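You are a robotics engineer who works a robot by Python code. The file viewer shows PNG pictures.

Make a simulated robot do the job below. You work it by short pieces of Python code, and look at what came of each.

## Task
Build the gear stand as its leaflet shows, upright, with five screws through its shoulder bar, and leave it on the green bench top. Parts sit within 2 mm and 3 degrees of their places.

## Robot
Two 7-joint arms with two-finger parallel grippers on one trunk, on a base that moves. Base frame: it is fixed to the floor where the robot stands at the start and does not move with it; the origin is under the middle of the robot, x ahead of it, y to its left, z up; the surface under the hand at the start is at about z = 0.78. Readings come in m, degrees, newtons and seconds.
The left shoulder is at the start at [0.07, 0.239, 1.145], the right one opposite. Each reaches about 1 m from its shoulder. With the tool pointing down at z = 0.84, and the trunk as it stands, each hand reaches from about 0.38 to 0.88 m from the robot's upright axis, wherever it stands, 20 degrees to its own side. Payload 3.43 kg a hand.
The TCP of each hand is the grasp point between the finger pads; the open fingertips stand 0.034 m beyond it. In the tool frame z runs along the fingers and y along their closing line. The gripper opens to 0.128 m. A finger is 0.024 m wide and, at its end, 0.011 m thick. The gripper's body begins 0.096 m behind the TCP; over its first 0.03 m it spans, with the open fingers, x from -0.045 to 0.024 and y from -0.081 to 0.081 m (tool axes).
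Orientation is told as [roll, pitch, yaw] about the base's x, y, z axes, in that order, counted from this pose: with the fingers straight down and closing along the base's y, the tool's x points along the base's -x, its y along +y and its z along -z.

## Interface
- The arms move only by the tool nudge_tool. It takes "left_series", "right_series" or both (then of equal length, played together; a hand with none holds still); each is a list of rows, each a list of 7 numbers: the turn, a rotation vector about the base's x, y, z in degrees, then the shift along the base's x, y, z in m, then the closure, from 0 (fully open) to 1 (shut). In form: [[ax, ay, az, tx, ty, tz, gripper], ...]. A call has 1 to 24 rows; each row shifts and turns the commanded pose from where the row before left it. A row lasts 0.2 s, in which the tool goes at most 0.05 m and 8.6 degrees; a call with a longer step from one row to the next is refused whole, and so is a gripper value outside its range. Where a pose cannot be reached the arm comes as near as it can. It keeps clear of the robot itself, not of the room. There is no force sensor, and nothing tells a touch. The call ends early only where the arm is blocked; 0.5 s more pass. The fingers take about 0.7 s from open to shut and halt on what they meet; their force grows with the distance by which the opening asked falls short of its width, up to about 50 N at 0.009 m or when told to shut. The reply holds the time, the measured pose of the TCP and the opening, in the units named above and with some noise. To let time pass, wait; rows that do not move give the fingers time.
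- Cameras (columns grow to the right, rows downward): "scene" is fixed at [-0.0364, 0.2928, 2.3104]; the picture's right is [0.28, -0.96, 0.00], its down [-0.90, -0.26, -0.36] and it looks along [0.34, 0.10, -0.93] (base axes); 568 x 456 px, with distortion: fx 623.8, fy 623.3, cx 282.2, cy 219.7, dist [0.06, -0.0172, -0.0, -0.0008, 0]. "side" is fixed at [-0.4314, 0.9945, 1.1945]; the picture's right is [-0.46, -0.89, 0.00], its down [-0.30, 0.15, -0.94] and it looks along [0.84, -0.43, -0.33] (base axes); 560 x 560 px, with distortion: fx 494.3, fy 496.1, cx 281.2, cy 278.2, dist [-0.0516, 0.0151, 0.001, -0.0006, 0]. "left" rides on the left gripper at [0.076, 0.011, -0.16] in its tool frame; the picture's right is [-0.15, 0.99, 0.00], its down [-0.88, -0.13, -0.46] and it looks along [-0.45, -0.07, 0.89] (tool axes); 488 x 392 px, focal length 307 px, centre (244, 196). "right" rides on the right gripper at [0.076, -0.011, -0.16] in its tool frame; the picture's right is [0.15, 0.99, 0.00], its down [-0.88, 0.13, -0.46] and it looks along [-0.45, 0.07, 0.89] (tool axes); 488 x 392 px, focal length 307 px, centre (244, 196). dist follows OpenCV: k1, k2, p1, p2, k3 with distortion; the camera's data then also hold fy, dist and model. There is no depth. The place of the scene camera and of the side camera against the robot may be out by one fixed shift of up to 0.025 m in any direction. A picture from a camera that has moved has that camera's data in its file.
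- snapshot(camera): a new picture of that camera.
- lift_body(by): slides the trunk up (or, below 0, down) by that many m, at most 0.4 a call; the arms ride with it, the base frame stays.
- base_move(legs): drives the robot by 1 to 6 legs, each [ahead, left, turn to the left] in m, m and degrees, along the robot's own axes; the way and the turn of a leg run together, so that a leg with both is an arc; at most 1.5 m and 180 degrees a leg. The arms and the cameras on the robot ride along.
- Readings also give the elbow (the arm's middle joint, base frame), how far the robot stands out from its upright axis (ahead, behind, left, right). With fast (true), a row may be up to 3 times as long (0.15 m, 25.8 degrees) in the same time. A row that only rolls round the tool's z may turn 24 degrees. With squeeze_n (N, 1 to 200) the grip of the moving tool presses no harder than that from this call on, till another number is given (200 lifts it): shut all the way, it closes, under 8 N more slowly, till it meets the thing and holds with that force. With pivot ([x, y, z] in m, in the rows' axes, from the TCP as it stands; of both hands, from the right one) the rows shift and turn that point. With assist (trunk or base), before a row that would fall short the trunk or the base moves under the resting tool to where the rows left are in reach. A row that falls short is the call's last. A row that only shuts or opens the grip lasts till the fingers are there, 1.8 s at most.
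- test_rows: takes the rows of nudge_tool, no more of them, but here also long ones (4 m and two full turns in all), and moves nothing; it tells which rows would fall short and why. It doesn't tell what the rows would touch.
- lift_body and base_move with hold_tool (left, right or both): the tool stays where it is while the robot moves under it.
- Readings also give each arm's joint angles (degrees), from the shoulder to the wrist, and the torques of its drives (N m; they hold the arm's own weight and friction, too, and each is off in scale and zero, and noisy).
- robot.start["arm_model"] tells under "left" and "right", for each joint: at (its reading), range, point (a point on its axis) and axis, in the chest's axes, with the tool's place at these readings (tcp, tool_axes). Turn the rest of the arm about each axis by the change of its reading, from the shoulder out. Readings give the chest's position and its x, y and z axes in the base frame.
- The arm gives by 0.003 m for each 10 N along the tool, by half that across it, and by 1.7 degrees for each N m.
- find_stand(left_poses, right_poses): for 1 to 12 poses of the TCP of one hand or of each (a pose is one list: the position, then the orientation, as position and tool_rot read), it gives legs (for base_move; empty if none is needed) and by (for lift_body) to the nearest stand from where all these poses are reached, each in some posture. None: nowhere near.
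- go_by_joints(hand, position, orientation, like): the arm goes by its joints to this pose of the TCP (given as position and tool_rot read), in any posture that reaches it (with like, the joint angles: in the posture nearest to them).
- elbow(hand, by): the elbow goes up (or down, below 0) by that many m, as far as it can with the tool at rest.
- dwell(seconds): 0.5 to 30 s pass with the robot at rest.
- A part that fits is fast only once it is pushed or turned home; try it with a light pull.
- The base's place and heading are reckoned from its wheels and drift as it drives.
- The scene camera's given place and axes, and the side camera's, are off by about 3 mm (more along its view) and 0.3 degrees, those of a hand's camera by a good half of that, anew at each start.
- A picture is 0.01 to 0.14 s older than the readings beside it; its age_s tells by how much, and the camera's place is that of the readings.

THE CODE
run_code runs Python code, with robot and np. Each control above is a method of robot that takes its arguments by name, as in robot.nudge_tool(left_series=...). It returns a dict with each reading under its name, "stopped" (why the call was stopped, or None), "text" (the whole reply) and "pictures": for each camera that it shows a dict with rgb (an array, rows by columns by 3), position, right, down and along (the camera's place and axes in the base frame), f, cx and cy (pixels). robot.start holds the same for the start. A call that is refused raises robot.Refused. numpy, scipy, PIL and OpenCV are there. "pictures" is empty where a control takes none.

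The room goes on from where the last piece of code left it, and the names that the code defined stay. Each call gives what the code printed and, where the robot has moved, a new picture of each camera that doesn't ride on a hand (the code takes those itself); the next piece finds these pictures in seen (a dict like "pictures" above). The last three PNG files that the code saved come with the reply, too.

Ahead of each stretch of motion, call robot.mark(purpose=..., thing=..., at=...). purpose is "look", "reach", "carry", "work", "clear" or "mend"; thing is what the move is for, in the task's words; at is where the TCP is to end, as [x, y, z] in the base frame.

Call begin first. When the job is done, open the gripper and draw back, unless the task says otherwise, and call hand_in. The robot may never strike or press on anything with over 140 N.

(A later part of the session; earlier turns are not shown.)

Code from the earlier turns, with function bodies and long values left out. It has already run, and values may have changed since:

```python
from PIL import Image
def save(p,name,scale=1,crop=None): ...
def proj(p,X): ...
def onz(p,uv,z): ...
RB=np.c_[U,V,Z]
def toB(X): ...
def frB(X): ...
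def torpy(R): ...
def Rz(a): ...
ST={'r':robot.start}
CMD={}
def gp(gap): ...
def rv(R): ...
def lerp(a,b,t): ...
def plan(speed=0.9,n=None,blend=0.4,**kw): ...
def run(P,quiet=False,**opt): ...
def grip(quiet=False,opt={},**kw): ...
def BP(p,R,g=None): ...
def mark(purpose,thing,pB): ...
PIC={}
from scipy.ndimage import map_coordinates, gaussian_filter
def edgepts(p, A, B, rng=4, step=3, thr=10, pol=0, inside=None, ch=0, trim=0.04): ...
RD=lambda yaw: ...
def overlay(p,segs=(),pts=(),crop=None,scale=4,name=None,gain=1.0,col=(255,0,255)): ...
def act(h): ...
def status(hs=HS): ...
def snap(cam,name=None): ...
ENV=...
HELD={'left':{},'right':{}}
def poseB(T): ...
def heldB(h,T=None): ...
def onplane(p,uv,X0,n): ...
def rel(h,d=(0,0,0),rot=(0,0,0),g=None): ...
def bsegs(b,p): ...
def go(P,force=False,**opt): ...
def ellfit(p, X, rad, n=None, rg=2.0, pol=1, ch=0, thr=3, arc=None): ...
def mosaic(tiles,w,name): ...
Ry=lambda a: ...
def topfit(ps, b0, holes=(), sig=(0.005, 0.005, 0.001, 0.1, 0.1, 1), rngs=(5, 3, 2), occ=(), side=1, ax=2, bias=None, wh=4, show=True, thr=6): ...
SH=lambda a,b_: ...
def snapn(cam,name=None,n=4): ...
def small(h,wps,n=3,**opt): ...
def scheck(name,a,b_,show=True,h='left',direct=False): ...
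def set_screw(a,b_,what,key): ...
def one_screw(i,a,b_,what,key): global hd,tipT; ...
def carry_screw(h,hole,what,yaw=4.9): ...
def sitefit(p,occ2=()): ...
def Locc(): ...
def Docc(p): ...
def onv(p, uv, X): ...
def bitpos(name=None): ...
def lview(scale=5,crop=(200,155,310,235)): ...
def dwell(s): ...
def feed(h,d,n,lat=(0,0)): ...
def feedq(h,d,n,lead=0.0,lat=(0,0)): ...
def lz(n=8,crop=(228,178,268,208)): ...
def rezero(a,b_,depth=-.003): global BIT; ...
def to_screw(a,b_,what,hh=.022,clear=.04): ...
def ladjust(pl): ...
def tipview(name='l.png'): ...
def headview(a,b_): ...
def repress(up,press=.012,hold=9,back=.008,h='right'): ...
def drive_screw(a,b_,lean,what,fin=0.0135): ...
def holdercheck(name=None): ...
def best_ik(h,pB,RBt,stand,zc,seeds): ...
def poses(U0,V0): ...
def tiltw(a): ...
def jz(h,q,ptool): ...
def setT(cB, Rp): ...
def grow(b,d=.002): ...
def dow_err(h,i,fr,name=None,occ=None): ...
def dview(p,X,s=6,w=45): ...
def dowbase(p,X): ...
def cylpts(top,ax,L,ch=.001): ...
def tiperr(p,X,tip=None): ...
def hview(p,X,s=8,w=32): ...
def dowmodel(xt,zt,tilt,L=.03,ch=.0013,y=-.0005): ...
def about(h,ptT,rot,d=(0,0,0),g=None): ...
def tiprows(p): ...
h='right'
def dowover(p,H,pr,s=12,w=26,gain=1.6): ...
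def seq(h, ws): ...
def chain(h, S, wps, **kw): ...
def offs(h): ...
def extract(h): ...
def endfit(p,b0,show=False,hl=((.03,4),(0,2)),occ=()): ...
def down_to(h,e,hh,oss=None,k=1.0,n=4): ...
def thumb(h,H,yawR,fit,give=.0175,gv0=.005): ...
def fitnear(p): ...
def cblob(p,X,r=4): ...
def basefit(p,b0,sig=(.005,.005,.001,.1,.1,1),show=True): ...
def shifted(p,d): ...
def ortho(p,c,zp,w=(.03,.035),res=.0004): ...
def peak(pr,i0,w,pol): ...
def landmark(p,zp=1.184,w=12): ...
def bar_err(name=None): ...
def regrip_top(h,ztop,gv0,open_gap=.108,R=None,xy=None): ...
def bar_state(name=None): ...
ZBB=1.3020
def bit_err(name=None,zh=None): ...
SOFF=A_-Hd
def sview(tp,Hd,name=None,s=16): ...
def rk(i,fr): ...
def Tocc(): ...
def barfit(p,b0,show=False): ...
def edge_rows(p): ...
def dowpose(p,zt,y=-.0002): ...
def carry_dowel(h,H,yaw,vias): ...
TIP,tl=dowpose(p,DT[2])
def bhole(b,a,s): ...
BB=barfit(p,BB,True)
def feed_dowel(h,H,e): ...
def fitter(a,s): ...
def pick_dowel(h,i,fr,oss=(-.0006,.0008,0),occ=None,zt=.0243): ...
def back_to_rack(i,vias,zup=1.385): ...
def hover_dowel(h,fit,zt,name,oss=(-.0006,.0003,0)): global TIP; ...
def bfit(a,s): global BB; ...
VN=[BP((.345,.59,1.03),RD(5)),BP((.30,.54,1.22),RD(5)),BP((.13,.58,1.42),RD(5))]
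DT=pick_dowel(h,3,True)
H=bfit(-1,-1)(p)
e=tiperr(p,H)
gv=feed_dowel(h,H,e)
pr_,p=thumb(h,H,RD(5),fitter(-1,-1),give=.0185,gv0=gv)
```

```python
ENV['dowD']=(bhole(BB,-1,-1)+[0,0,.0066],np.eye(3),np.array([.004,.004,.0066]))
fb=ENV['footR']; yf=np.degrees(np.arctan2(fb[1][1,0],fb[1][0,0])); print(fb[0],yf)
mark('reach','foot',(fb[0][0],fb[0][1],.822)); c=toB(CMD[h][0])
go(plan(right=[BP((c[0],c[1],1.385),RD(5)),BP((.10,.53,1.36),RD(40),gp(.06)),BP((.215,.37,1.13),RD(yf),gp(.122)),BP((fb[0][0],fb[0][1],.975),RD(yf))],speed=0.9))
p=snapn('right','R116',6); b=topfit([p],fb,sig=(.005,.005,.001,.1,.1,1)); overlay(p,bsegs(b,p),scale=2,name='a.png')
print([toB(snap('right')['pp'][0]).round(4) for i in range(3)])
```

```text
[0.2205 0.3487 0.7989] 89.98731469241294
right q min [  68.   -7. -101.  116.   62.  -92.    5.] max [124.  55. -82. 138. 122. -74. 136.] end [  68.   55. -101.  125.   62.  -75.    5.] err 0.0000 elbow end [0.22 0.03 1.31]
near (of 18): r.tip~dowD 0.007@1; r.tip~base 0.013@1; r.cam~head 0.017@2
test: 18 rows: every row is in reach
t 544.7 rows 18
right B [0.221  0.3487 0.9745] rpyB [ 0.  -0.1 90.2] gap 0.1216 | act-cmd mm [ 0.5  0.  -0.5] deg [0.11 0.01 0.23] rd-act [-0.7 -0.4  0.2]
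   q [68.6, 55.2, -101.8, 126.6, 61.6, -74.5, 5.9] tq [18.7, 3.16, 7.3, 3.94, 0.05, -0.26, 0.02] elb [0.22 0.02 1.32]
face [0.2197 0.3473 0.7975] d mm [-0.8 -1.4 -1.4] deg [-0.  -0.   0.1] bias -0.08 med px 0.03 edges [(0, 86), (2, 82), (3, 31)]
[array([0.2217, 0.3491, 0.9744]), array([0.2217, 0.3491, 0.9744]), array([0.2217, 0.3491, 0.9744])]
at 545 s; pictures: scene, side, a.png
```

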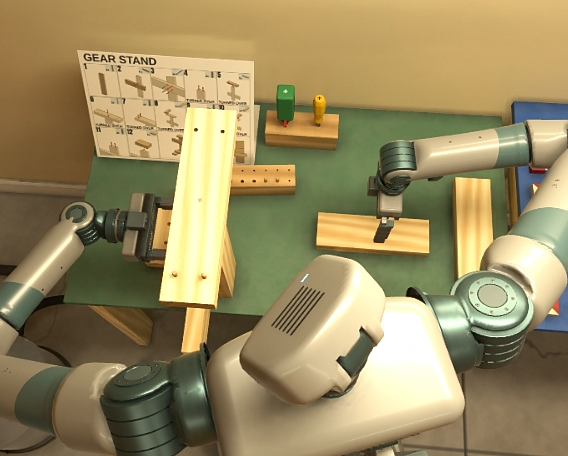

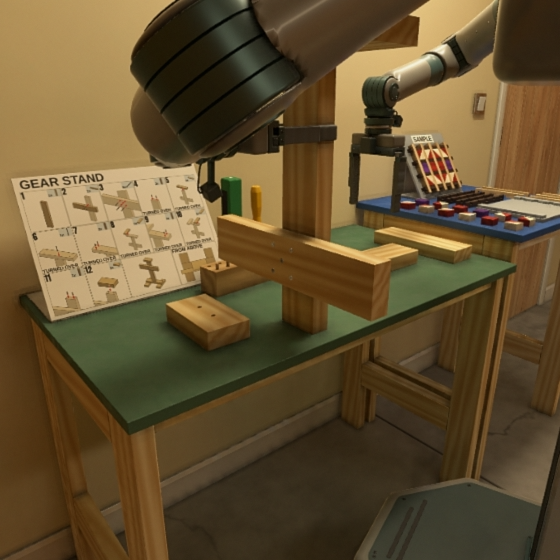

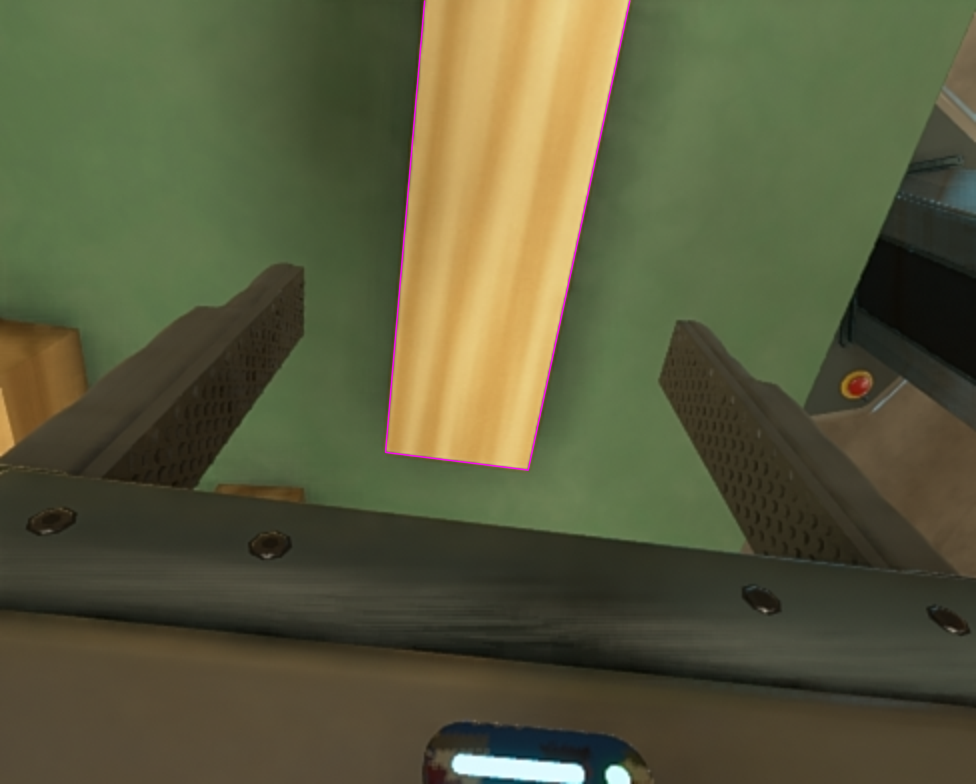

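```python
ps=snapn('scene','S116',12)
def lin(p):
    q=dict(p); q['rgb']=255*(p['rgb'].astype(float)/255)**2.2; return q
def face_dims(p,b,rng=3,occ=()):
    c,R,hs=b; out=[]
    for k,s in ((0,1),(0,-1),(1,1),(1,-1)):
        o=1-k; A=np.zeros(3);B=np.zeros(3); A[k]=B[k]=s*hs[k]; A[o]=-hs[o]; B[o]=hs[o]; A[2]=B[2]=hs[2]
        uv=edgepts(p,frB(c+R@A),frB(c+R@B),rng,step=1.5,thr=6,pol=1,inside=frB(c+R@[0,0,hs[2]]),trim=.1)
        if len(uv)<3: out.append(np.nan); continue
        X=(toB(onplane(p,uv,frB(c+R@[0,0,hs[2]]),RB@R[:,2]))-c)@R; out.append(np.median(X[:,k])*1000)
    return np.round(out,2)
for n,b_ in (('footR',(np.array([.2197,.3473,.7985]),b[1],b[2])),('footL',ENV['footL'])):
    for nm,pp in (('srgb',ps),('lin',lin(ps))):
        d=face_dims(pp,b_); print(n,nm,d,'L %.2f W %.2f'%(d[0]-d[1],d[2]-d[3]))
for nm,pp in (('srgb',p),('lin',lin(p))): print('hand',nm,face_dims(pp,(np.array([.2197,.3473,.7985]),b[1],b[2])))
for k in ('R94','R96'):
    for nm,pp in (('srgb',PIC[k]),('lin',lin(PIC[k]))): print(k,nm,face_dims(pp,(np.array([.3586,.3458,.7985]),Rz(90.1),np.array([.18,.0445,.019]))))
```

```text
footR srgb [ 140.44 -139.36   45.33  -43.52] L 279.80 W 88.85
footR lin [ 139.95 -139.23   45.06  -43.16] L 279.18 W 88.22
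footL srgb [ 135.28 -143.82   42.38  -45.81] L 279.10 W 88.19
footL lin [ 135.08 -143.75   42.23  -45.53] L 278.83 W 87.76
hand srgb [139.21    nan  44.24 -44.23]
hand lin [138.98    nan  44.03 -43.97]
R94 srgb [   nan    nan  44.7  -44.69]
R94 lin [   nan    nan  44.56 -44.59]
R96 srgb [   nan    nan  44.69 -44.62]
R96 lin [   nan    nan  44.61 -44.54]
at 545 s; pictures: none, as the robot has not moved
```

```python
fb=(np.array([.2197,.3466,.7985]),b[1],np.array([.1395,.044,.019])); yf=np.degrees(np.arctan2(b[1][1,0],b[1][0,0]))
g=np.array([fb[0][0],fb[0][1],.822]); oss=np.array([-.0005,.0006,-.0005])
go(plan(right=[BP(g-oss+[0,0,.05],RD(yf)),BP(g-oss,RD(yf))],speed=0.55))
p=snapn('right','R117',4); b=topfit([p],fb,sig=(.005,.0001,.001,.1,.1,1)); t,R=poseB(p['tcp']); dt=(b[0]-t)@R; print('foot in tool',(dt*1000).round(1)); T1=[t]
ps=snapn('scene','S117',8); print(face_dims(lin(ps),(np.array([.2197,.3473,.7985]),fb[1],np.array([.14,.0445,.019]))))
assert abs(dt[1])<.004
grip(right=1.0)
p=snapn('right','R118',4); b=topfit([p],b,sig=(.005,.0001,.001,.1,.1,1)); t,R=poseB(p['tcp']); T1.append(t); print('foot in tool',((b[0]-t)@R*1000).round(1),np.degrees(rv(R.T@b[1]@Ry(180))).round(2))
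ps=snapn('scene','S118',8); print(face_dims(lin(ps),(np.array([.2197,.3473,.7985]),fb[1],np.array([.14,.0445,.019]))))
```

```text
right q min [  56.   48. -106.  108.   51.  -75.    3.] max [  69.   55. -102.  126.   62.  -61.    6.] end [  56.   48. -106.  108.   51.  -61.    3.] err 0.0001 elbow end [0.21 0.06 1.24]
near (of 8): r.tip~bench 0.008@8; r.tip~footR 0.016@6; r.fin~footR 0.019@8
test: 8 rows: every row is in reach
t 546.8 rows 8
right B [0.2202 0.347  0.8229] rpyB [ 0.1 -0.1 90.2] gap 0.1216 | act-cmd mm [0.  1.  0.4] deg [0.09 0.08 0.13] rd-act [-0.1 -0.2  0.8]
   q [55.3, 48.3, -105.7, 108.7, 50.2, -61.4, 3.5] tq [16.5, 5.04, 6.4, 3.97, -0.12, -0.01, -0.14] elb [0.21 0.06 1.24]
face [0.2208 0.3466 0.7986] d mm [1.1 0.  0.1] deg [-0.03  0.   -0.01] bias 0.23 med px 0.02 edges [(0, 92), (2, 84)]
foot in tool [ 0.4 -0.6 24.3]
[ 140.09 -139.22   44.73  -43.25]
t 547.8 rows 1
right B [0.2195 0.3469 0.8224] rpyB [-0.  -0.1 90. ] gap 0.0889 | act-cmd mm [-0.7  0.9 -0.1] deg [ 0.06 -0.01 -0.05] rd-act [ 0.4 -0.1  1. ]
   q [55.2, 48.2, -105.6, 108.7, 50.0, -61.4, 3.7] tq [18.29, 5.51, 6.73, 3.83, -0.23, -0.19, 0.01] elb [0.21 0.06 1.24]
face [0.2195 0.3466 0.7989] d mm [-1.3  0.   0.3] deg [-0.04  0.   -0.16] bias 0.24 med px 0.04 edges [(0, 66), (2, 54)]
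foot in tool [ 0.3 -0.  23.5] [-0.02  0.14  0.12]
[ 140.21 -139.2    45.5   -42.7 ]
at 548 s; pictures: scene, side
```

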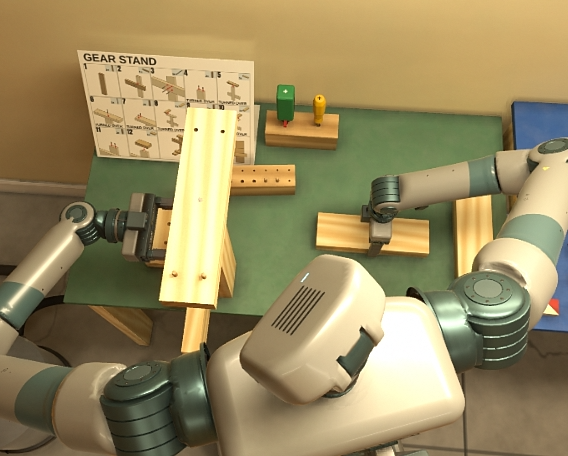

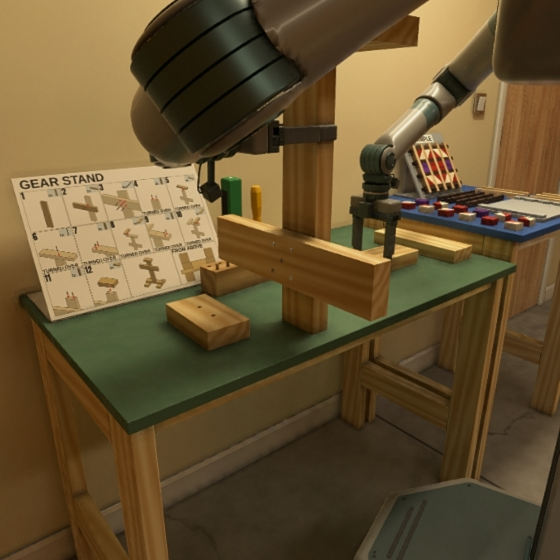

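```python
ENV.pop('footR'); FH=(np.array([.00035,0,.0237]),R.T@b[1],np.array([.1395,.044,.019])); HELD[h]={'foot':FH}
BB=(np.array([.0785,.7042,1.283]),Rz(.15),BB[2]); ENV['base']=BB
Rf=BB[1]@Rz(90); Rt=Rf@FH[1].T; tgt=bhole(BB,-1,0)+[0,0,.019]; pt=tgt-Rt@FH[0]; print(pt,torpy(Rt))
mark('carry','foot',pt)
go(plan(right=[rel(h,(0,0,.12)),BP((.23,.40,1.15),RD(90)),BP((.19,.47,1.395),RD(90)),BP(pt+[.03,-.02,.058],Rt),BP(pt+[0,0,.045],Rt),BP(pt+[0.0005,-.0003,.0214],Rt)],speed=.8))
p=snapn('right','R119',6); save(p,'a.png',2); ps=snapn('scene','S119',10); overlay(ps,crop=(100,180,300,330),scale=5,name='b.png')
```

```text
[-0.057   0.7041  1.3447] [-0.0168 -0.1417 90.2655]
right q min [  55.  -10. -106.  108.   51.  -99.    3.] max [119.  53. -77. 132. 120. -62.  52.] end [117. -10. -80. 112. 117. -85.  52.] err 0.0000 elbow end [0.19 0.47 1.62]
near (of 25): r.foot~dowC 0.010@25; r.foot~dowD 0.011@25; r.foot~bench 0.017@1; r.foot~base 0.021@25; r.tip~bench 0.026@1
test: 25 rows: every row is in reach
t 554.7 rows 25
right B [-0.0565  0.7034  1.3653] rpyB [-0.   0.  90.1] gap 0.0889 | act-cmd mm [-0.  -0.4 -0.8] deg [-0.16 -0.03 -0.13] rd-act [-1.2 -0.7  0.9]
   q [118.8, -8.8, -80.3, 113.3, 117.8, -83.1, 52.1] tq [19.59, 7.01, 10.81, -3.89, -0.11, 0.05, -0.03] elb [0.19 0.47 1.63]
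at 555 s; pictures: scene, side, a.png, b.png
```

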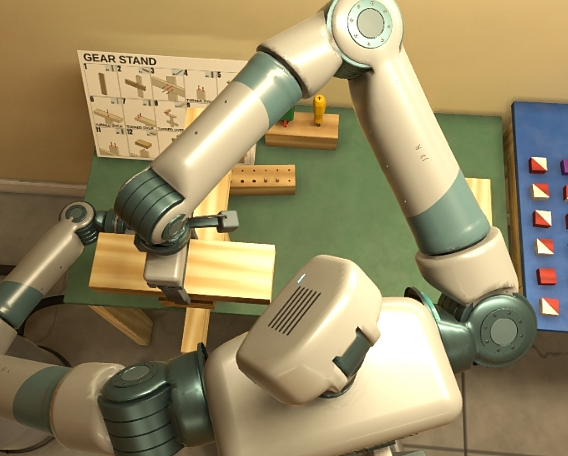

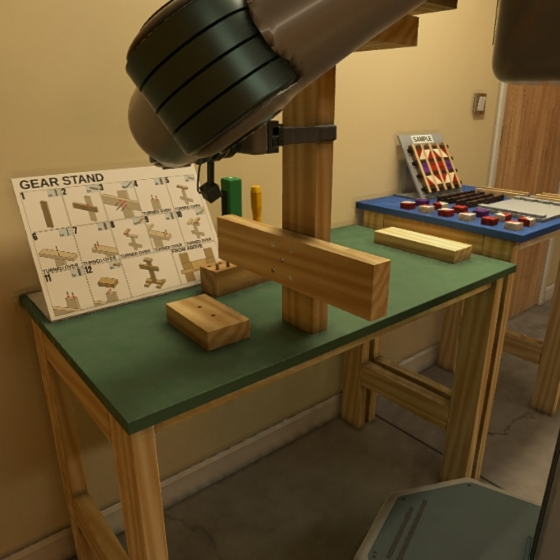

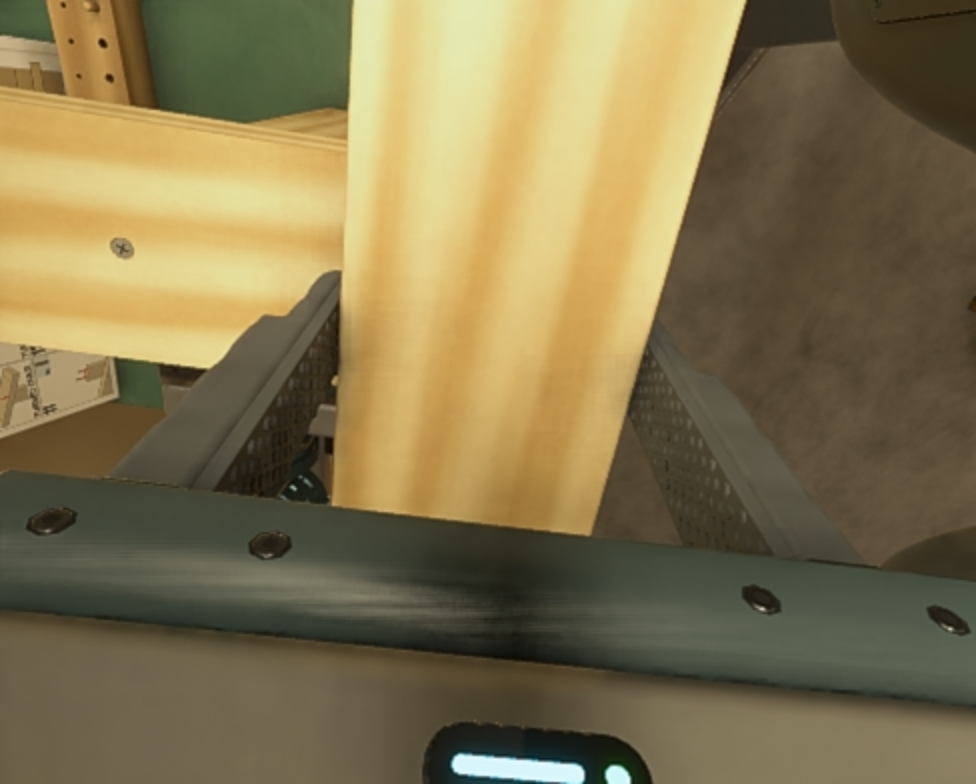

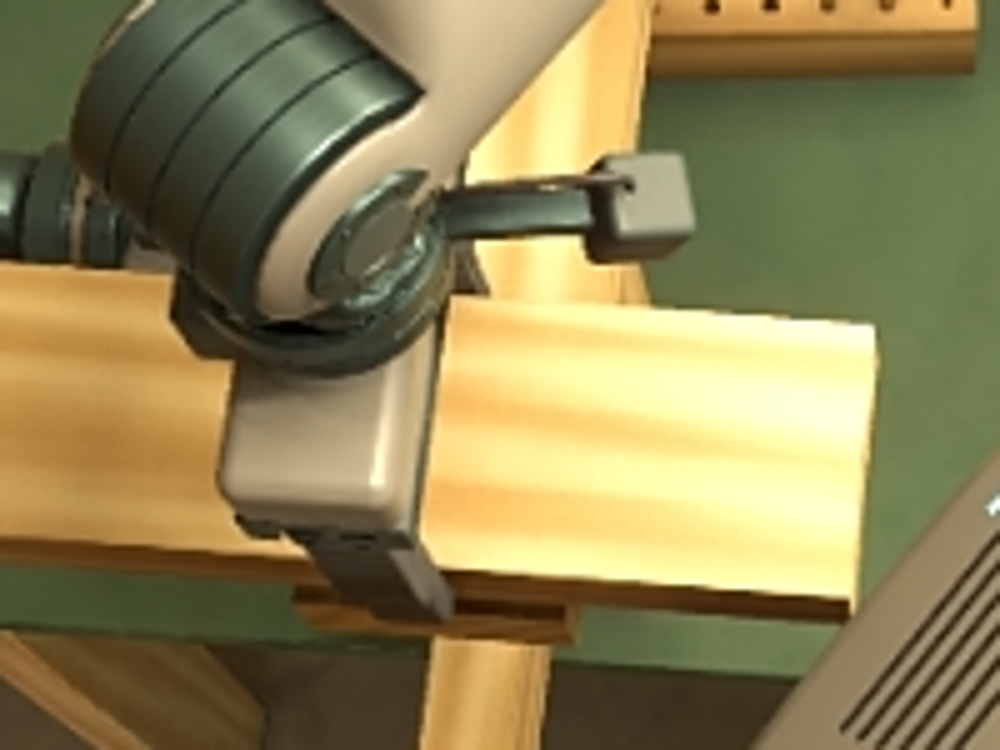

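```python
def foot_err(a,name=None,show=False,nscene=8):
    p=snapn('right',name,4); t,R=poseB(p['tcp']); f0=heldB('right',(t,R))['foot']
    f=topfit([p],f0,sig=(.002,.00005,.002,.3,.3,.3),show=show)
    Hh=BB[0]+[0,0,.019]; uv=proj(p,frB(Hh))[0]; g=gaussian_filter(p['rgb'][...,0].astype(float),2); x0,y0=int(uv[0]),int(uv[1]); w=g[y0-9:y0+10,x0-9:x0+10]; k=np.unravel_index(w.argmin(),w.shape)
    e_=ellfit(p,onz(p,(x0-9+k[1],y0-9+k[0]),Hh[2])[0],.004,ch=0,pol=1,rg=2,thr=2)
    b=topfit([p],BB,holes=[(p,(0,0,.019),e_[0])],sig=(.004,.004,.0006,.15,.15,.5),occ=[grow(f,.004)],rngs=(5,3,2),show=show)
    e=bhole(b,a,0)-(f[0]-f[1][:,2]*.019)
    print('  bar - foot underside mm',(e*1000).round(1),'yaw diff %.2f'%(np.degrees(rv(f[1]@(b[1]@Rz(90)).T))[2]),'foot in tool',((f[0]-t)@R*1000).round(1),'head sd %.2f'%(e_[3]*1000),'bar',b[0].round(4))
    ps=lin(snapn('scene',None,nscene)); d=face_dims(ps,(f[0]+SOFF,f[1],f[2])); print('  scene foot edges',d)
    return e,p,b,f,ps
e,p,b,f,ps=foot_err(-1,'R120',True)
print('bar in the scene, before:',[face_dims(lin(PIC[k]),(np.array([.0785,.7042,1.283])+SOFF,BB[1],BB[2])) for k in ('S108','S116','S118')],SOFF)
for k in ('S116','S118'):
    for a_ in (-1,1): print(k,a_,face_dims(lin(PIC[k]),(np.array([.0785,.7042,1.283])+SOFF+BB[1]@[a_*.12,0,0],BB[1],np.array([.06,.0445,.019]))))
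```

```text
face [-0.0566  0.7031  1.3413] d mm [-0.1 -0.  -0.3] deg [-0.2  -0.   -0.01] bias 0.23 med px 0.04 edges [(0, 66), (2, 54)]
face [0.0771 0.7031 1.2861] d mm [-1.4 -1.1  3.1] deg [ 0.   -0.   -0.26] bias 0.41 med px 0.25 edges [(0, 38), (2, 55)]
  bar - foot underside mm [ -1.9   0.4 -17.2] yaw diff 0.13 foot in tool [ 0.3  0.1 24. ] head sd 0.15 bar [0.0771 0.7031 1.2861]
  scene foot edges [ 143.09 -137.43   45.54  -42.39]
bar in the scene, before: [array([ 179.28, -181.25,   45.29,  -48.87]), array([ 179.  , -181.53,   44.44,  -49.06]), array([ 179.01, -181.43,   44.41,  -49.02])] [0.0019 0.0017 0.    ]
S116 -1 [   nan -61.53  44.89 -49.05]
S116 1 [ 59.      nan  44.03 -46.93]
S118 -1 [   nan -61.43  45.06 -48.96]
S118 1 [ 59.01    nan  43.78 -46.77]
at 555 s; pictures: none, as the robot has not moved
```

```python
def bar_from_head(p,f):
    Hh=BB[0]+[0,0,.019]; uv=proj(p,frB(Hh))[0]; g=gaussian_filter(p['rgb'][...,0].astype(float),2); x0,y0=int(uv[0]),int(uv[1]); w=g[y0-9:y0+10,x0-9:x0+10]; k=np.unravel_index(w.argmin(),w.shape)
    e_=ellfit(p,onz(p,(x0-9+k[1],y0-9+k[0]),Hh[2])[0],.004,ch=0,pol=1,rg=2,thr=2); X=toB(e_[2]); q=lin(p); out=[]
    for s,z in ((1,.019),(-1,-.019)):
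        A=frB(BB[0]+BB[1]@[-.075,s*.0445,z]); B=frB(BB[0]+BB[1]@[.075,s*.0445,z]); uv=edgepts(q,A,B,3,step=2,thr=25,pol=1,inside=frB(BB[0]+[0,0,z]))
        Y=toB(onz(q,uv,BB[0][2]+z)); c=np.polyfit(Y[:,0]-BB[0][0],Y[:,1],1); out.append((c[1]-s*.0445,np.degrees(c[0]),len(Y),np.std(Y[:,1]-np.polyval(c,Y[:,0]-BB[0][0]))*1000))
    print('  head',X.round(4),'edges',np.round(out,4).tolist()); return X,out
X,out=bar_from_head(p,f); print('foot',f[0].round(4),np.degrees(np.arctan2(f[1][1,0],f[1][0,0]))-90)
segs=[(frB(f[0]+SOFF+f[1]@a),frB(f[0]+SOFF+f[1]@b_)) for a,b_ in (([.1395,-.044,.019],[.1395,.044,.019]),([-.1395,-.044,.019],[-.1395,.044,.019]),([-.1395,-.044,-.019],[-.1395,.044,-.019]))]
mosaic([overlay(PIC['S119'],segs,crop=(75,220,115,300),scale=10),overlay(PIC['S119'],segs,crop=(252,232,292,312),scale=10)],2,'a.png')
```

```text
head [0.0788 0.7045 1.302 ] edges [[0.7049, 0.1014, 32.0, 0.0992], [0.7046, 0.2471, 56.0, 0.2704]]
foot [-0.0566  0.7031  1.3413] 0.011199059388331989
at 555 s; pictures: a.png
```

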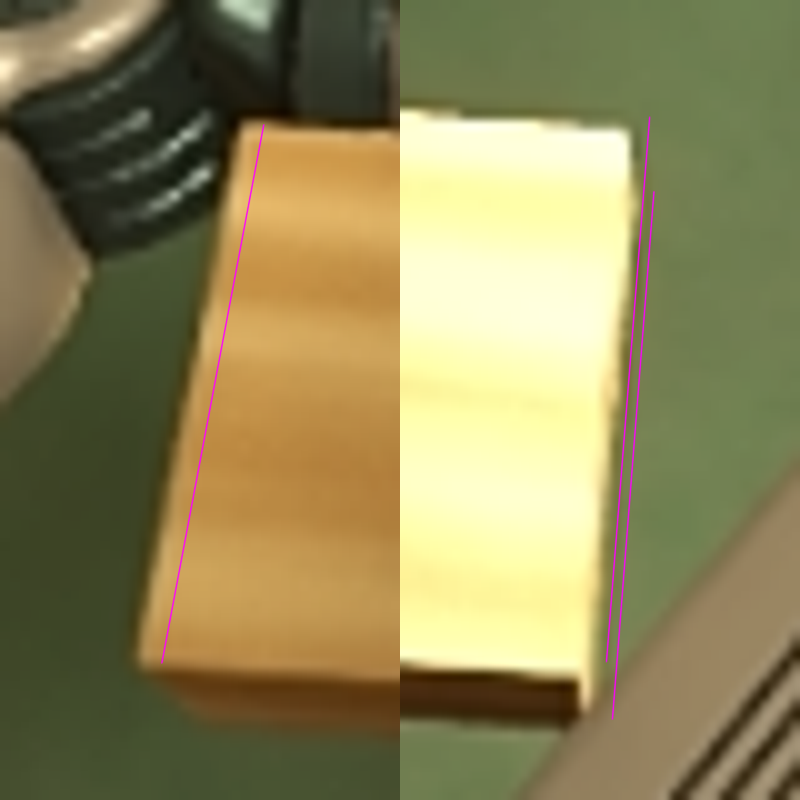

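```python
print('base bar on the bench, scene:',face_dims(lin(PIC['S76']),(np.array([.3586,.3458,.7985]),Rz(90.1),np.array([.18,.0445,.019]))))
print('foot on the bench, scene S76:',face_dims(lin(PIC['S76']),(np.array([.2197,.3466,.7985]),Rz(90.1),np.array([.14,.0445,.019]))))
print('rack, scene:',face_dims(lin(PIC['S116']),(ENV['rack'][0],ENV['rack'][1],ENV['rack'][2])),ENV['rack'][2])
pl=PIC['L72']
print('left camera: base',face_dims(lin(pl),(np.array([.3586,.3458,.7985]),Rz(90.1),np.array([.18,.0445,.019]))),'foot',face_dims(lin(pl),(np.array([.2197,.3466,.7985]),Rz(90.1),np.array([.14,.0445,.019])),rng=4))
pr=PIC['R72']; print('right camera R72: base',face_dims(lin(pr),(np.array([.3586,.3458,.7985]),Rz(90.1),np.array([.18,.0445,.019]))))
for k in ('R77','R90','R91','R98','R101','R109','R112'):
    print(k,face_dims(lin(PIC[k]),(np.array([.2197,.3466,.7985]),Rz(90.1),np.array([.14,.0445,.019])),rng=4), face_dims(lin(PIC[k]),(np.array([.3586,.3458,.7985]),Rz(90.1),np.array([.18,.0445,.019])),rng=4) if k in('R77','R90','R91') else '')
pd=snapn('side','D119',8); overlay(pd,bsegs(f,pd)+bsegs(BB,pd),crop=(340,0,480,70),scale=9,name='a.png',gain=1.6)
```

```text
base bar on the bench, scene: [ 177.83 -180.79   44.27  -45.07]
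foot on the bench, scene S76: [140.89    nan  45.15 -43.39]
rack, scene: [  31.24  -28.52     nan -107.1 ] [0.03   0.105  0.0295]
left camera: base [    nan -181.14   42.84  -46.55] foot [    nan -137.49   43.2   -44.96]
right camera R72: base [179.47    nan    nan -45.01]
R77 [141.52    nan  45.27 -42.89] [179.76    nan  45.24 -44.06]
R90 [141.56    nan  44.11 -44.06] [179.87    nan  44.   -45.32]
R91 [ 140.28 -138.75   42.77  -45.71] [178.71    nan  42.28 -47.29]
R98 [141.4     nan  44.15 -44.06] 
R101 [ 140.74 -137.76   45.54  -42.79] 
R109 [ 141.54 -136.75   44.94  -43.42] 
R112 [ 141.59 -136.76   45.57  -42.83]
at 555 s; pictures: a.png
```

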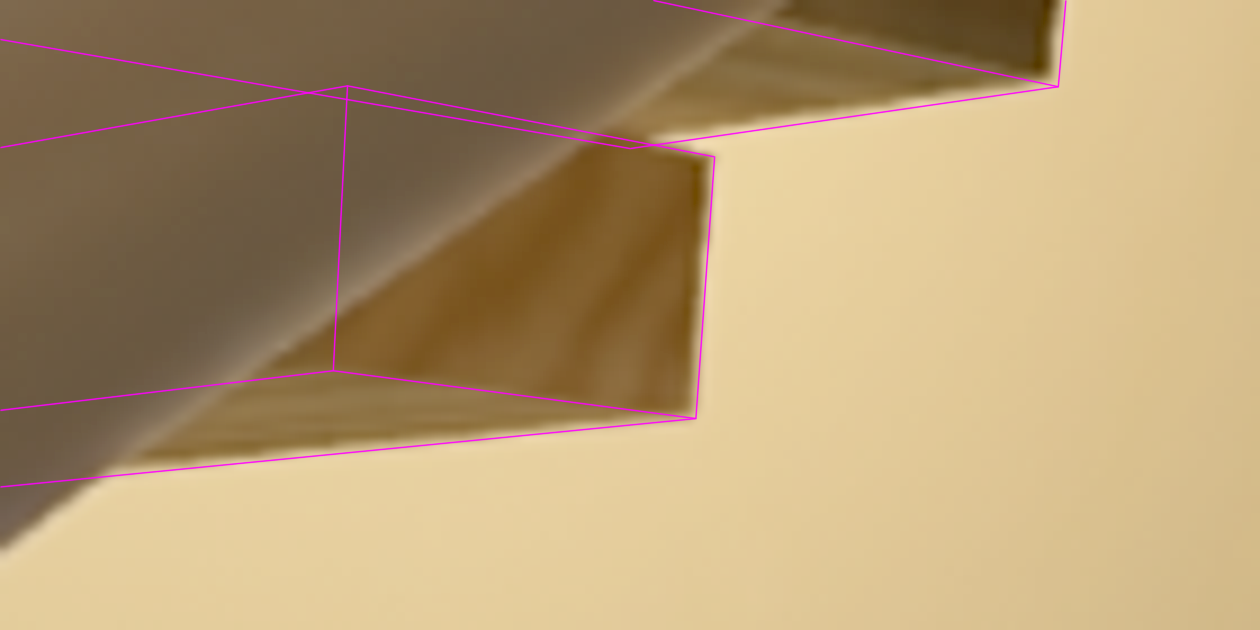

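```python
FH=(np.array([-.0024,0,.0239]),FH[1],FH[2]); HELD[h]={'foot':FH}
def foot_err(a,name=None,scene=True):
    p=snapn('right',name,4); t,R=poseB(p['tcp']); f0=heldB('right',(t,R))['foot']
    f=topfit([p],f0,sig=(.002,.00005,.002,.3,.3,.3),show=False); X,out=bar_from_head(p,f)
    yb_=out[0][1]*.5+.075; vb=(X[1]+out[0][0]+out[1][0])/3; Hc=np.array([X[0]+a*.1355,vb+a*.1355*np.radians(yb_),ZBB])
    e=Hc-(f[0]-f[1][:,2]*.019)
    print('  bar - foot underside mm',(e*1000).round(1),'foot yaw %.2f'%(np.degrees(np.arctan2(f[1][1,0],f[1][0,0]))-90),'foot in tool',((f[0]-t)@R*1000).round(1))
    if scene:
        ps=lin(snapn('scene',None,8)); d=face_dims(ps,(np.array([Hc[0],.7046,f[0][2]])+SOFF,f[1],f[2])); print('  scene foot edges',d,'-> v error %.1f'%-(d[0]-139.6))
    return e,p,f
small(h,[rel(h,(0,-.0011,-.002)),rel(h,(0,-.0011,-.0055))],n=3)
e,p,f=foot_err(-1)
```

```text
cmd mm [-0.  -1.1 -5.5] act-cmd [-0.5 -0.3  0.1] z 1.3607 gap 0.0889 dq [-0.3  0.  -0.4  0.6 -0.4  0.4  0.3] tq [19.19, 6.1, 10.33, -4.04] t 555.5
  head [0.0777 0.7049 1.302 ] edges [[0.7052, 0.125, 30.0, 0.0981], [0.705, 0.308, 52.0, 0.4371]]
  bar - foot underside mm [ -0.8   0.1 -15.7] foot yaw 0.06 foot in tool [-2.4  0.  24. ]
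  scene foot edges [ 140.12 -140.52   43.94  -43.85] -> v error -0.5
at 556 s; pictures: scene, side
```

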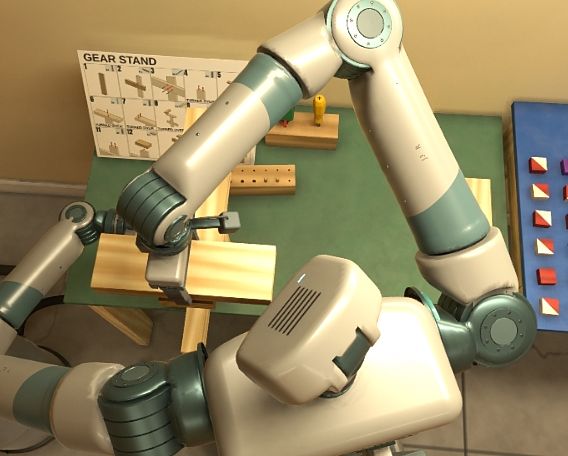

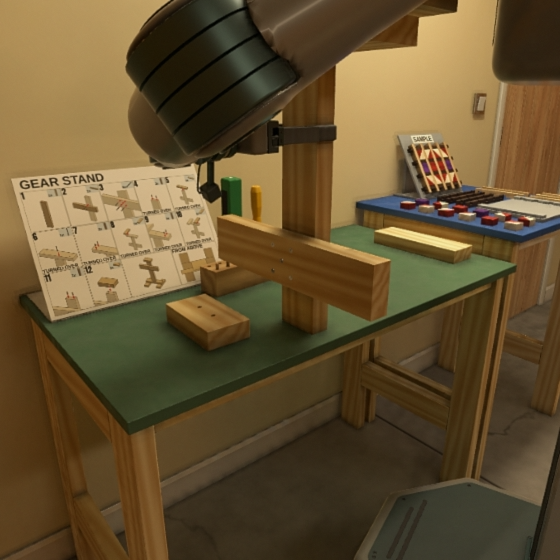

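```python
mark('work','foot',pt); o0=offs(h)[2]
small(h,[rel(h,(-.0005,-.0001,-.001)),rel(h,(-.0005,-.0001,-.0065))],n=4); gv=offs(h)[2]-o0
e,p,f=foot_err(-1,scene=False)
if gv<.002 and e[2]>-.0115:
    small(h,[rel(h,(0,0,-.014))],n=5); e,p,f=foot_err(-1,scene=False)
```

```text
cmd mm [-0.5 -0.1 -6.5] act-cmd [ 0.3 -0.5  1.7] z 1.3558 gap 0.0886 dq [-0.5 -0.1 -0.4  0.2 -0.5  0.4  0.1] tq [19.23, 7.09, 8.31, -5.22] t 556.4
  head [0.0788 0.7047 1.302 ] edges [[0.7049, 0.2139, 28.0, 0.1061], [0.7047, 0.2967, 50.0, 0.3413]]
  bar - foot underside mm [  0.2  -0.1 -10.7] foot yaw 0.21 foot in tool [-2.4  0.1 24. ]
  cmd mm [  0.   0. -14.] act-cmd [-1.4 -0.8  9.9] z 1.3500 gap 0.0886 dq [-0.3 -0.2 -0.5  0.4 -0.8  0.4  0.5] tq [14.08, 2.87, 0.81, -0.03] t 557.9
  head [0.0767 0.7041 1.302 ] edges [[0.7043, 0.1245, 27.0, 0.1105], [0.7044, 0.2247, 58.0, 0.4283]]
  bar - foot underside mm [-0.4 -0.4 -5. ] foot yaw 0.15 foot in tool [-2.4  0.1 24.1]
at 558 s; pictures: scene, side
```

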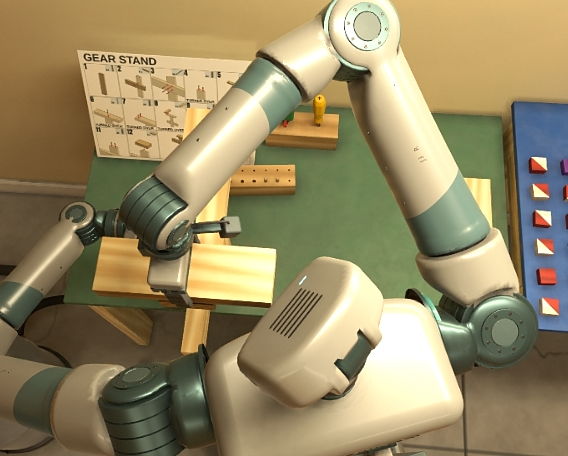

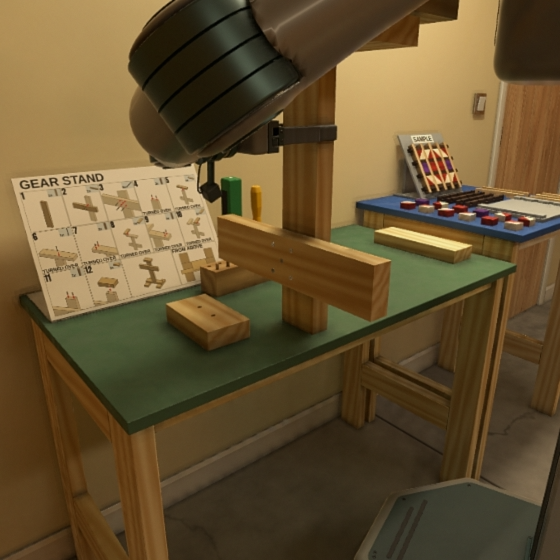

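```python
def sidegap(name):
    pd=snapn('side',None,6); return overlay(pd,crop=(380,0,470,60),scale=8,gain=1.6)
im=[sidegap(0)]
ENV['footN']=f; HELD[h]={}
regrip_top(h,f[0][2]+.019,.0095,xy=(-.0568,.7045))
def foot_state(a,key):
    p=snapn('right',None,4); t,R=poseB(p['tcp']); f=topfit([p],ENV[key],sig=(.006,.00005,.004,.4,.4,.4),rngs=(8,4,2),show=False)
    print('  foot underside above bar: picture %.1f, fingertips %.1f'%((f[0][2]-.019-ZBB)*1000,(t[2]-.034-.038-ZBB)*1000),'foot u %.4f'%f[0][0],'tilt',np.degrees(f[1][:2,2]).round(2)); return p,f
p,f=foot_state(-1,'footN'); z=act(h)[0][2]
small(h,[rel(h,(-.002,0,-(z-(ZBB+.072))-.0195))],n=7); p,f=foot_state(-1,'footN'); im.append(sidegap(0))
small(h,[rel(h,(0,0,-.0045))],n=3); p,f=foot_state(-1,'footN'); im.append(sidegap(0)); status(['left'])
mosaic(im,2,'a.png')
```

```text
foot underside above bar: picture 5.0, fingertips 10.5 foot u -0.0575 tilt [-0.06  0.21]
  cmd mm [ -2.   0. -30.] act-cmd [-3.1 -1.8 18.2] z 1.3732 gap 0.0001 dq [-0.9 -0.5 -0.9  0.9 -1.4  1.2  1.2] tq [8.49, -1.88, -7.98, 4.36] t 562.5
  foot underside above bar: picture -1.6, fingertips -0.8 foot u -0.0631 tilt [-0.07  0.16]
  cmd mm [ 0.   0.  -4.5] act-cmd [-4.5 -1.3 22.2] z 1.3726 gap 0.0001 dq [-0.1 -0.1 -0.1  0.1 -0.2  0.1  0.1] tq [6.56, -3.48, -10.02, 3.97] t 563.5
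  foot underside above bar: picture 5.4, fingertips -1.4 foot u -0.0622 tilt [-0.06  0.24]
left B [0.073  0.723  1.1406] rpyB [128.9 -89.1 140.9] gap 0.0889 | act-cmd mm [-5.9  2.3  2.7] deg [-0.4  -0.83 -0.34] rd-act [-0.7 -0.1  0.4]
   q [34.8, 54.2, -59.9, 105.4, 151.6, -64.7, -100.5] tq [16.64, 13.1, 11.68, 0.29, 0.76, 1.21, 0.17] elb [-0.23  1.08  1.21]
at 564 s; pictures: scene, side, a.png
```

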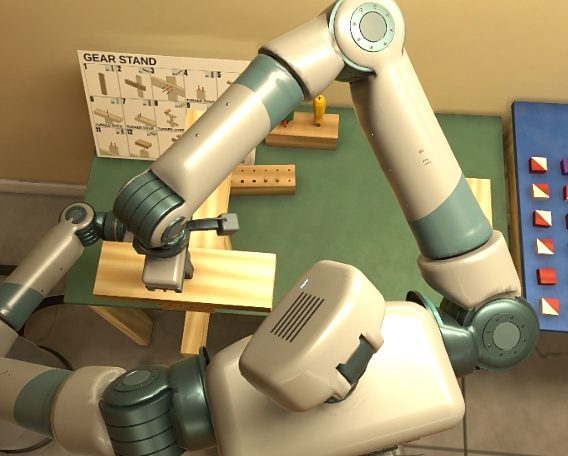

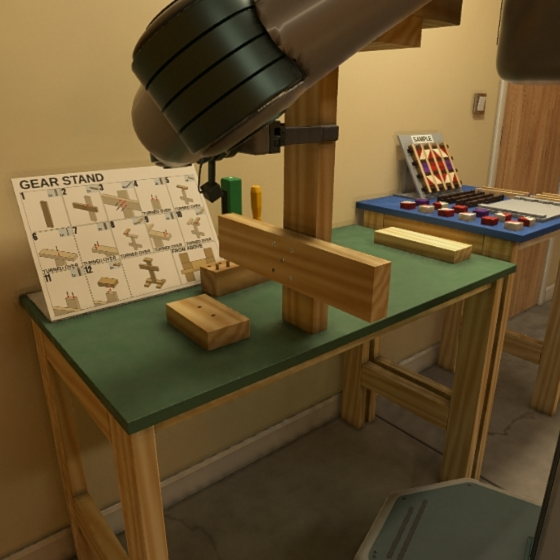

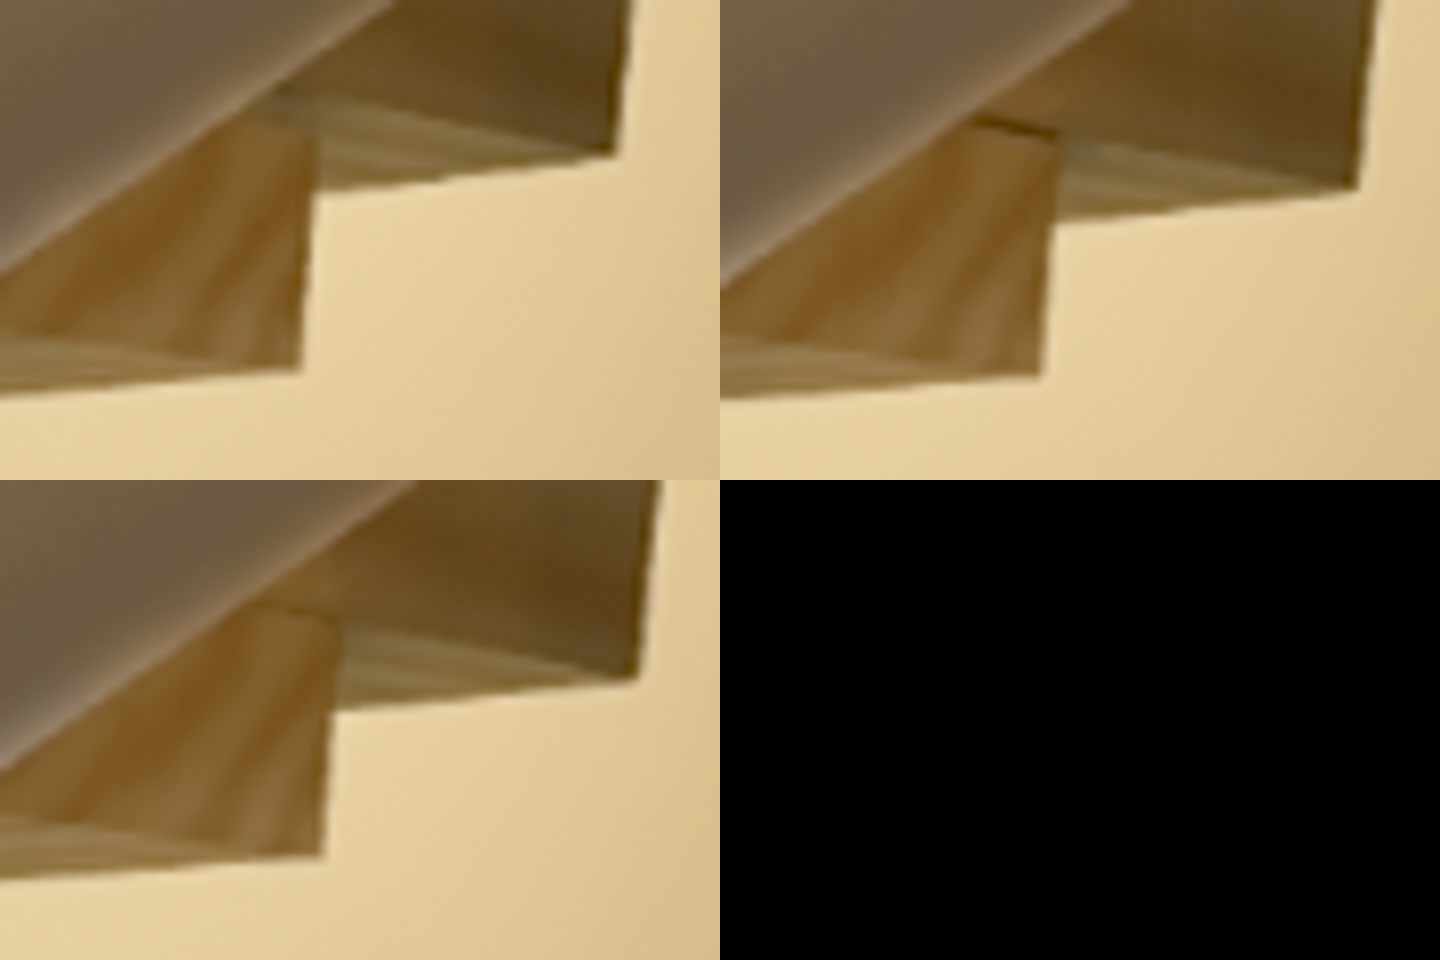

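```python
small(h,[rel(h,(-.0005,0,-.003))],n=3); p,f=foot_state(-1,'footN'); im.append(sidegap(0)); mosaic(im,2,'a.png')
```

```text
cmd mm [-0.5 -0.  -3. ] act-cmd [-4.4 -0.1 25.1] z 1.3725 gap 0.0001 dq [ 0.  -0.1 -0.1 -0.2  0.   0.   0. ] tq [5.86, -5.29, -11.6, 4.89] t 564.2
  foot underside above bar: picture 5.4, fingertips -1.5 foot u -0.0626 tilt [-0.06  0.26]
at 564 s; pictures: scene, side, a.png
```

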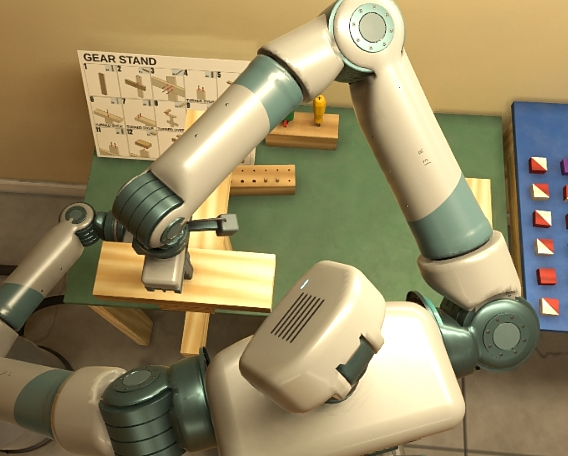

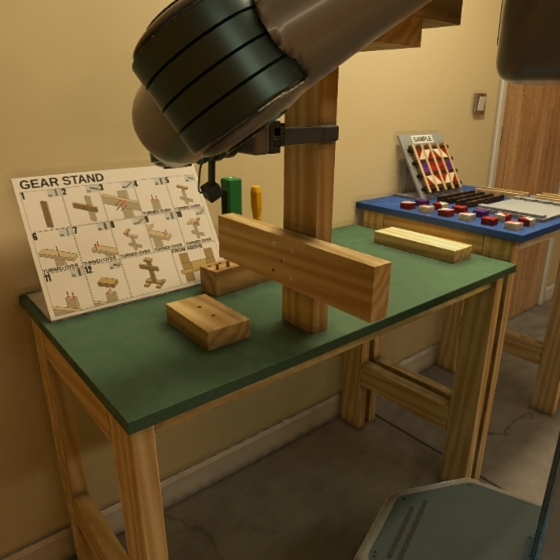

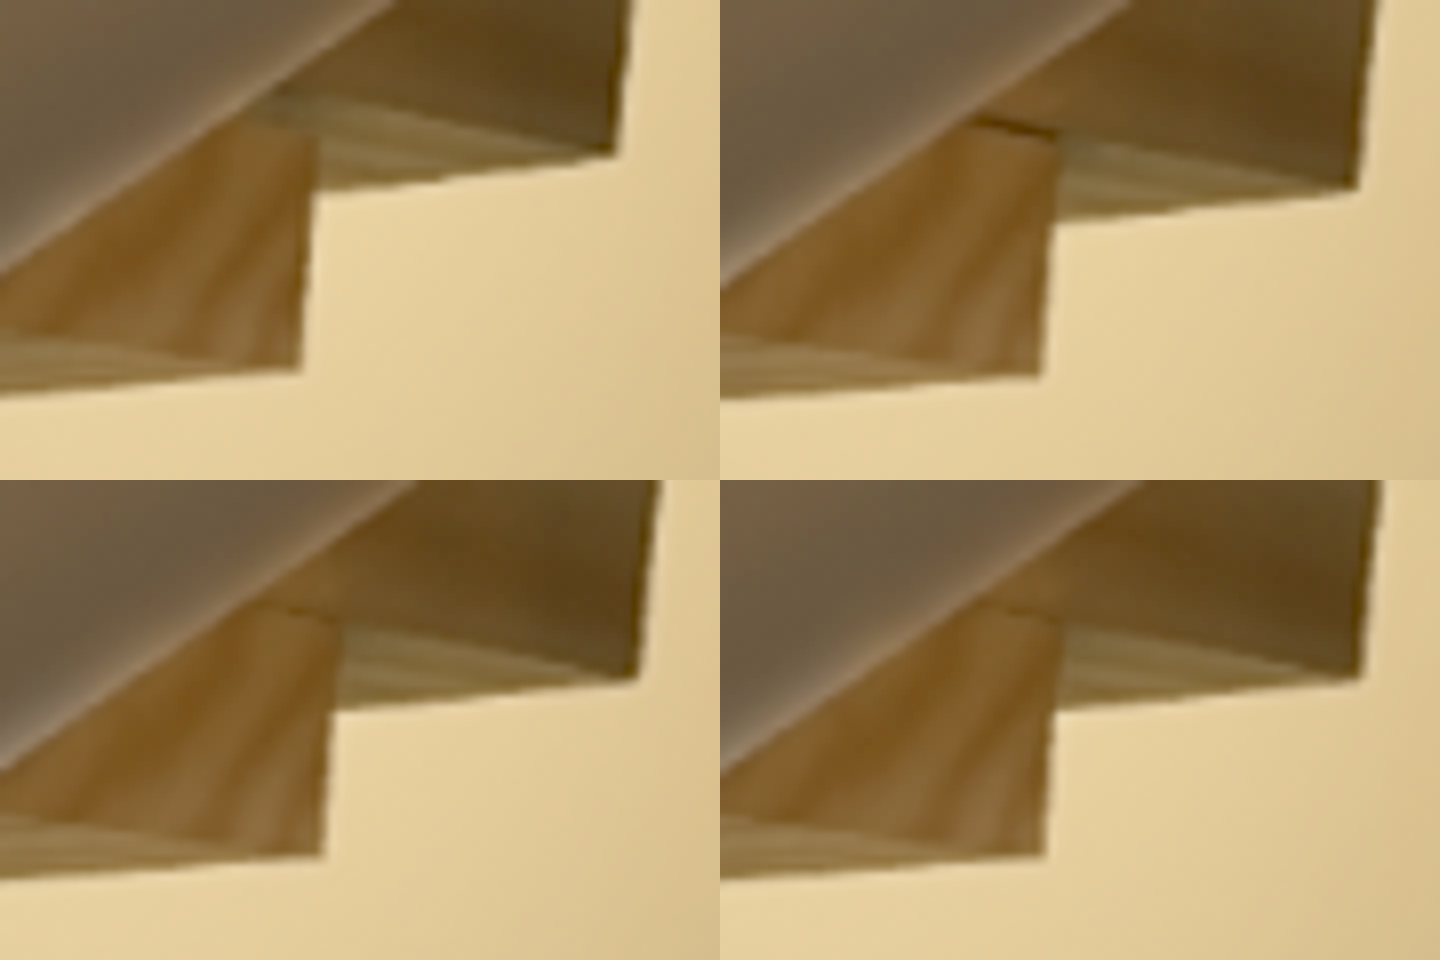

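```python
def pulltest(h,xy,ztop,R,up,pull=.005):
    a=(CMD[h][0],CMD[h][1],1.0); w1=BP((xy[0],xy[1],ztop+.034+.004),R,1.0); w1o=(w1[0],w1[1],gp(.11)); w2=BP((xy[0],xy[1],ztop+.009),R,gp(.11))
    run({h:[a,lerp(a,w1,.35),lerp(a,w1,.75),w1,w1o,lerp(w1o,w2,.3),lerp(w1o,w2,.75),w2,(w2[0],w2[1],1.0)]},True)
    z0=act(h)[0][2]; o0=offs(h)[2]; print('gap',ST['r'][h+'_finger_gap'],'tq',ST['r'][h+'_joint torques'][:4])
    small(h,[rel(h,(0,0,pull))],n=3); print('  rose mm %.1f, pull by give %.1f mm'%((act(h)[0][2]-z0)*1000,(o0-offs(h)[2])*1000))
ENV['footN']=(bhole(BB,-1,0)+[0,0,.019],BB[1]@Rz(90),np.array([.1395,.044,.019])); ENV.pop('dowC'); ENV.pop('dowD')
pulltest(h,(-.0568,.7045),ZBB+.038,RD(90.2),0)
mosaic([im[-1],sidegap(0)],2,'a.png'); status(['left'])
```

```text
gap 0.0885 tq [18.74, 6.86, 7.84, -3.56]
  cmd mm [0. 0. 5.] act-cmd [-0.7 -0.5 -3.3] z 1.3507 gap 0.0885 dq [0.1 0.  0.1 0.  0.1 0.  0.1] tq [20.7, 7.6, 12.47, -4.66] t 568.4
  rose mm 0.1, pull by give 4.9 mm
left B [0.0776 0.7229 1.1399] rpyB [-171.6  -89.4   81.6] gap 0.0889 | act-cmd mm [-1.4  2.3  2. ] deg [-0.4  -0.04 -0.18] rd-act [-0.4 -0.3  0. ]
   q [35.0, 54.4, -60.0, 106.0, 151.6, -64.0, -99.7] tq [15.53, 15.59, 11.21, 1.71, 0.84, 0.12, -0.09] elb [-0.23  1.08  1.21]
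at 568 s; pictures: scene, side, a.png
```

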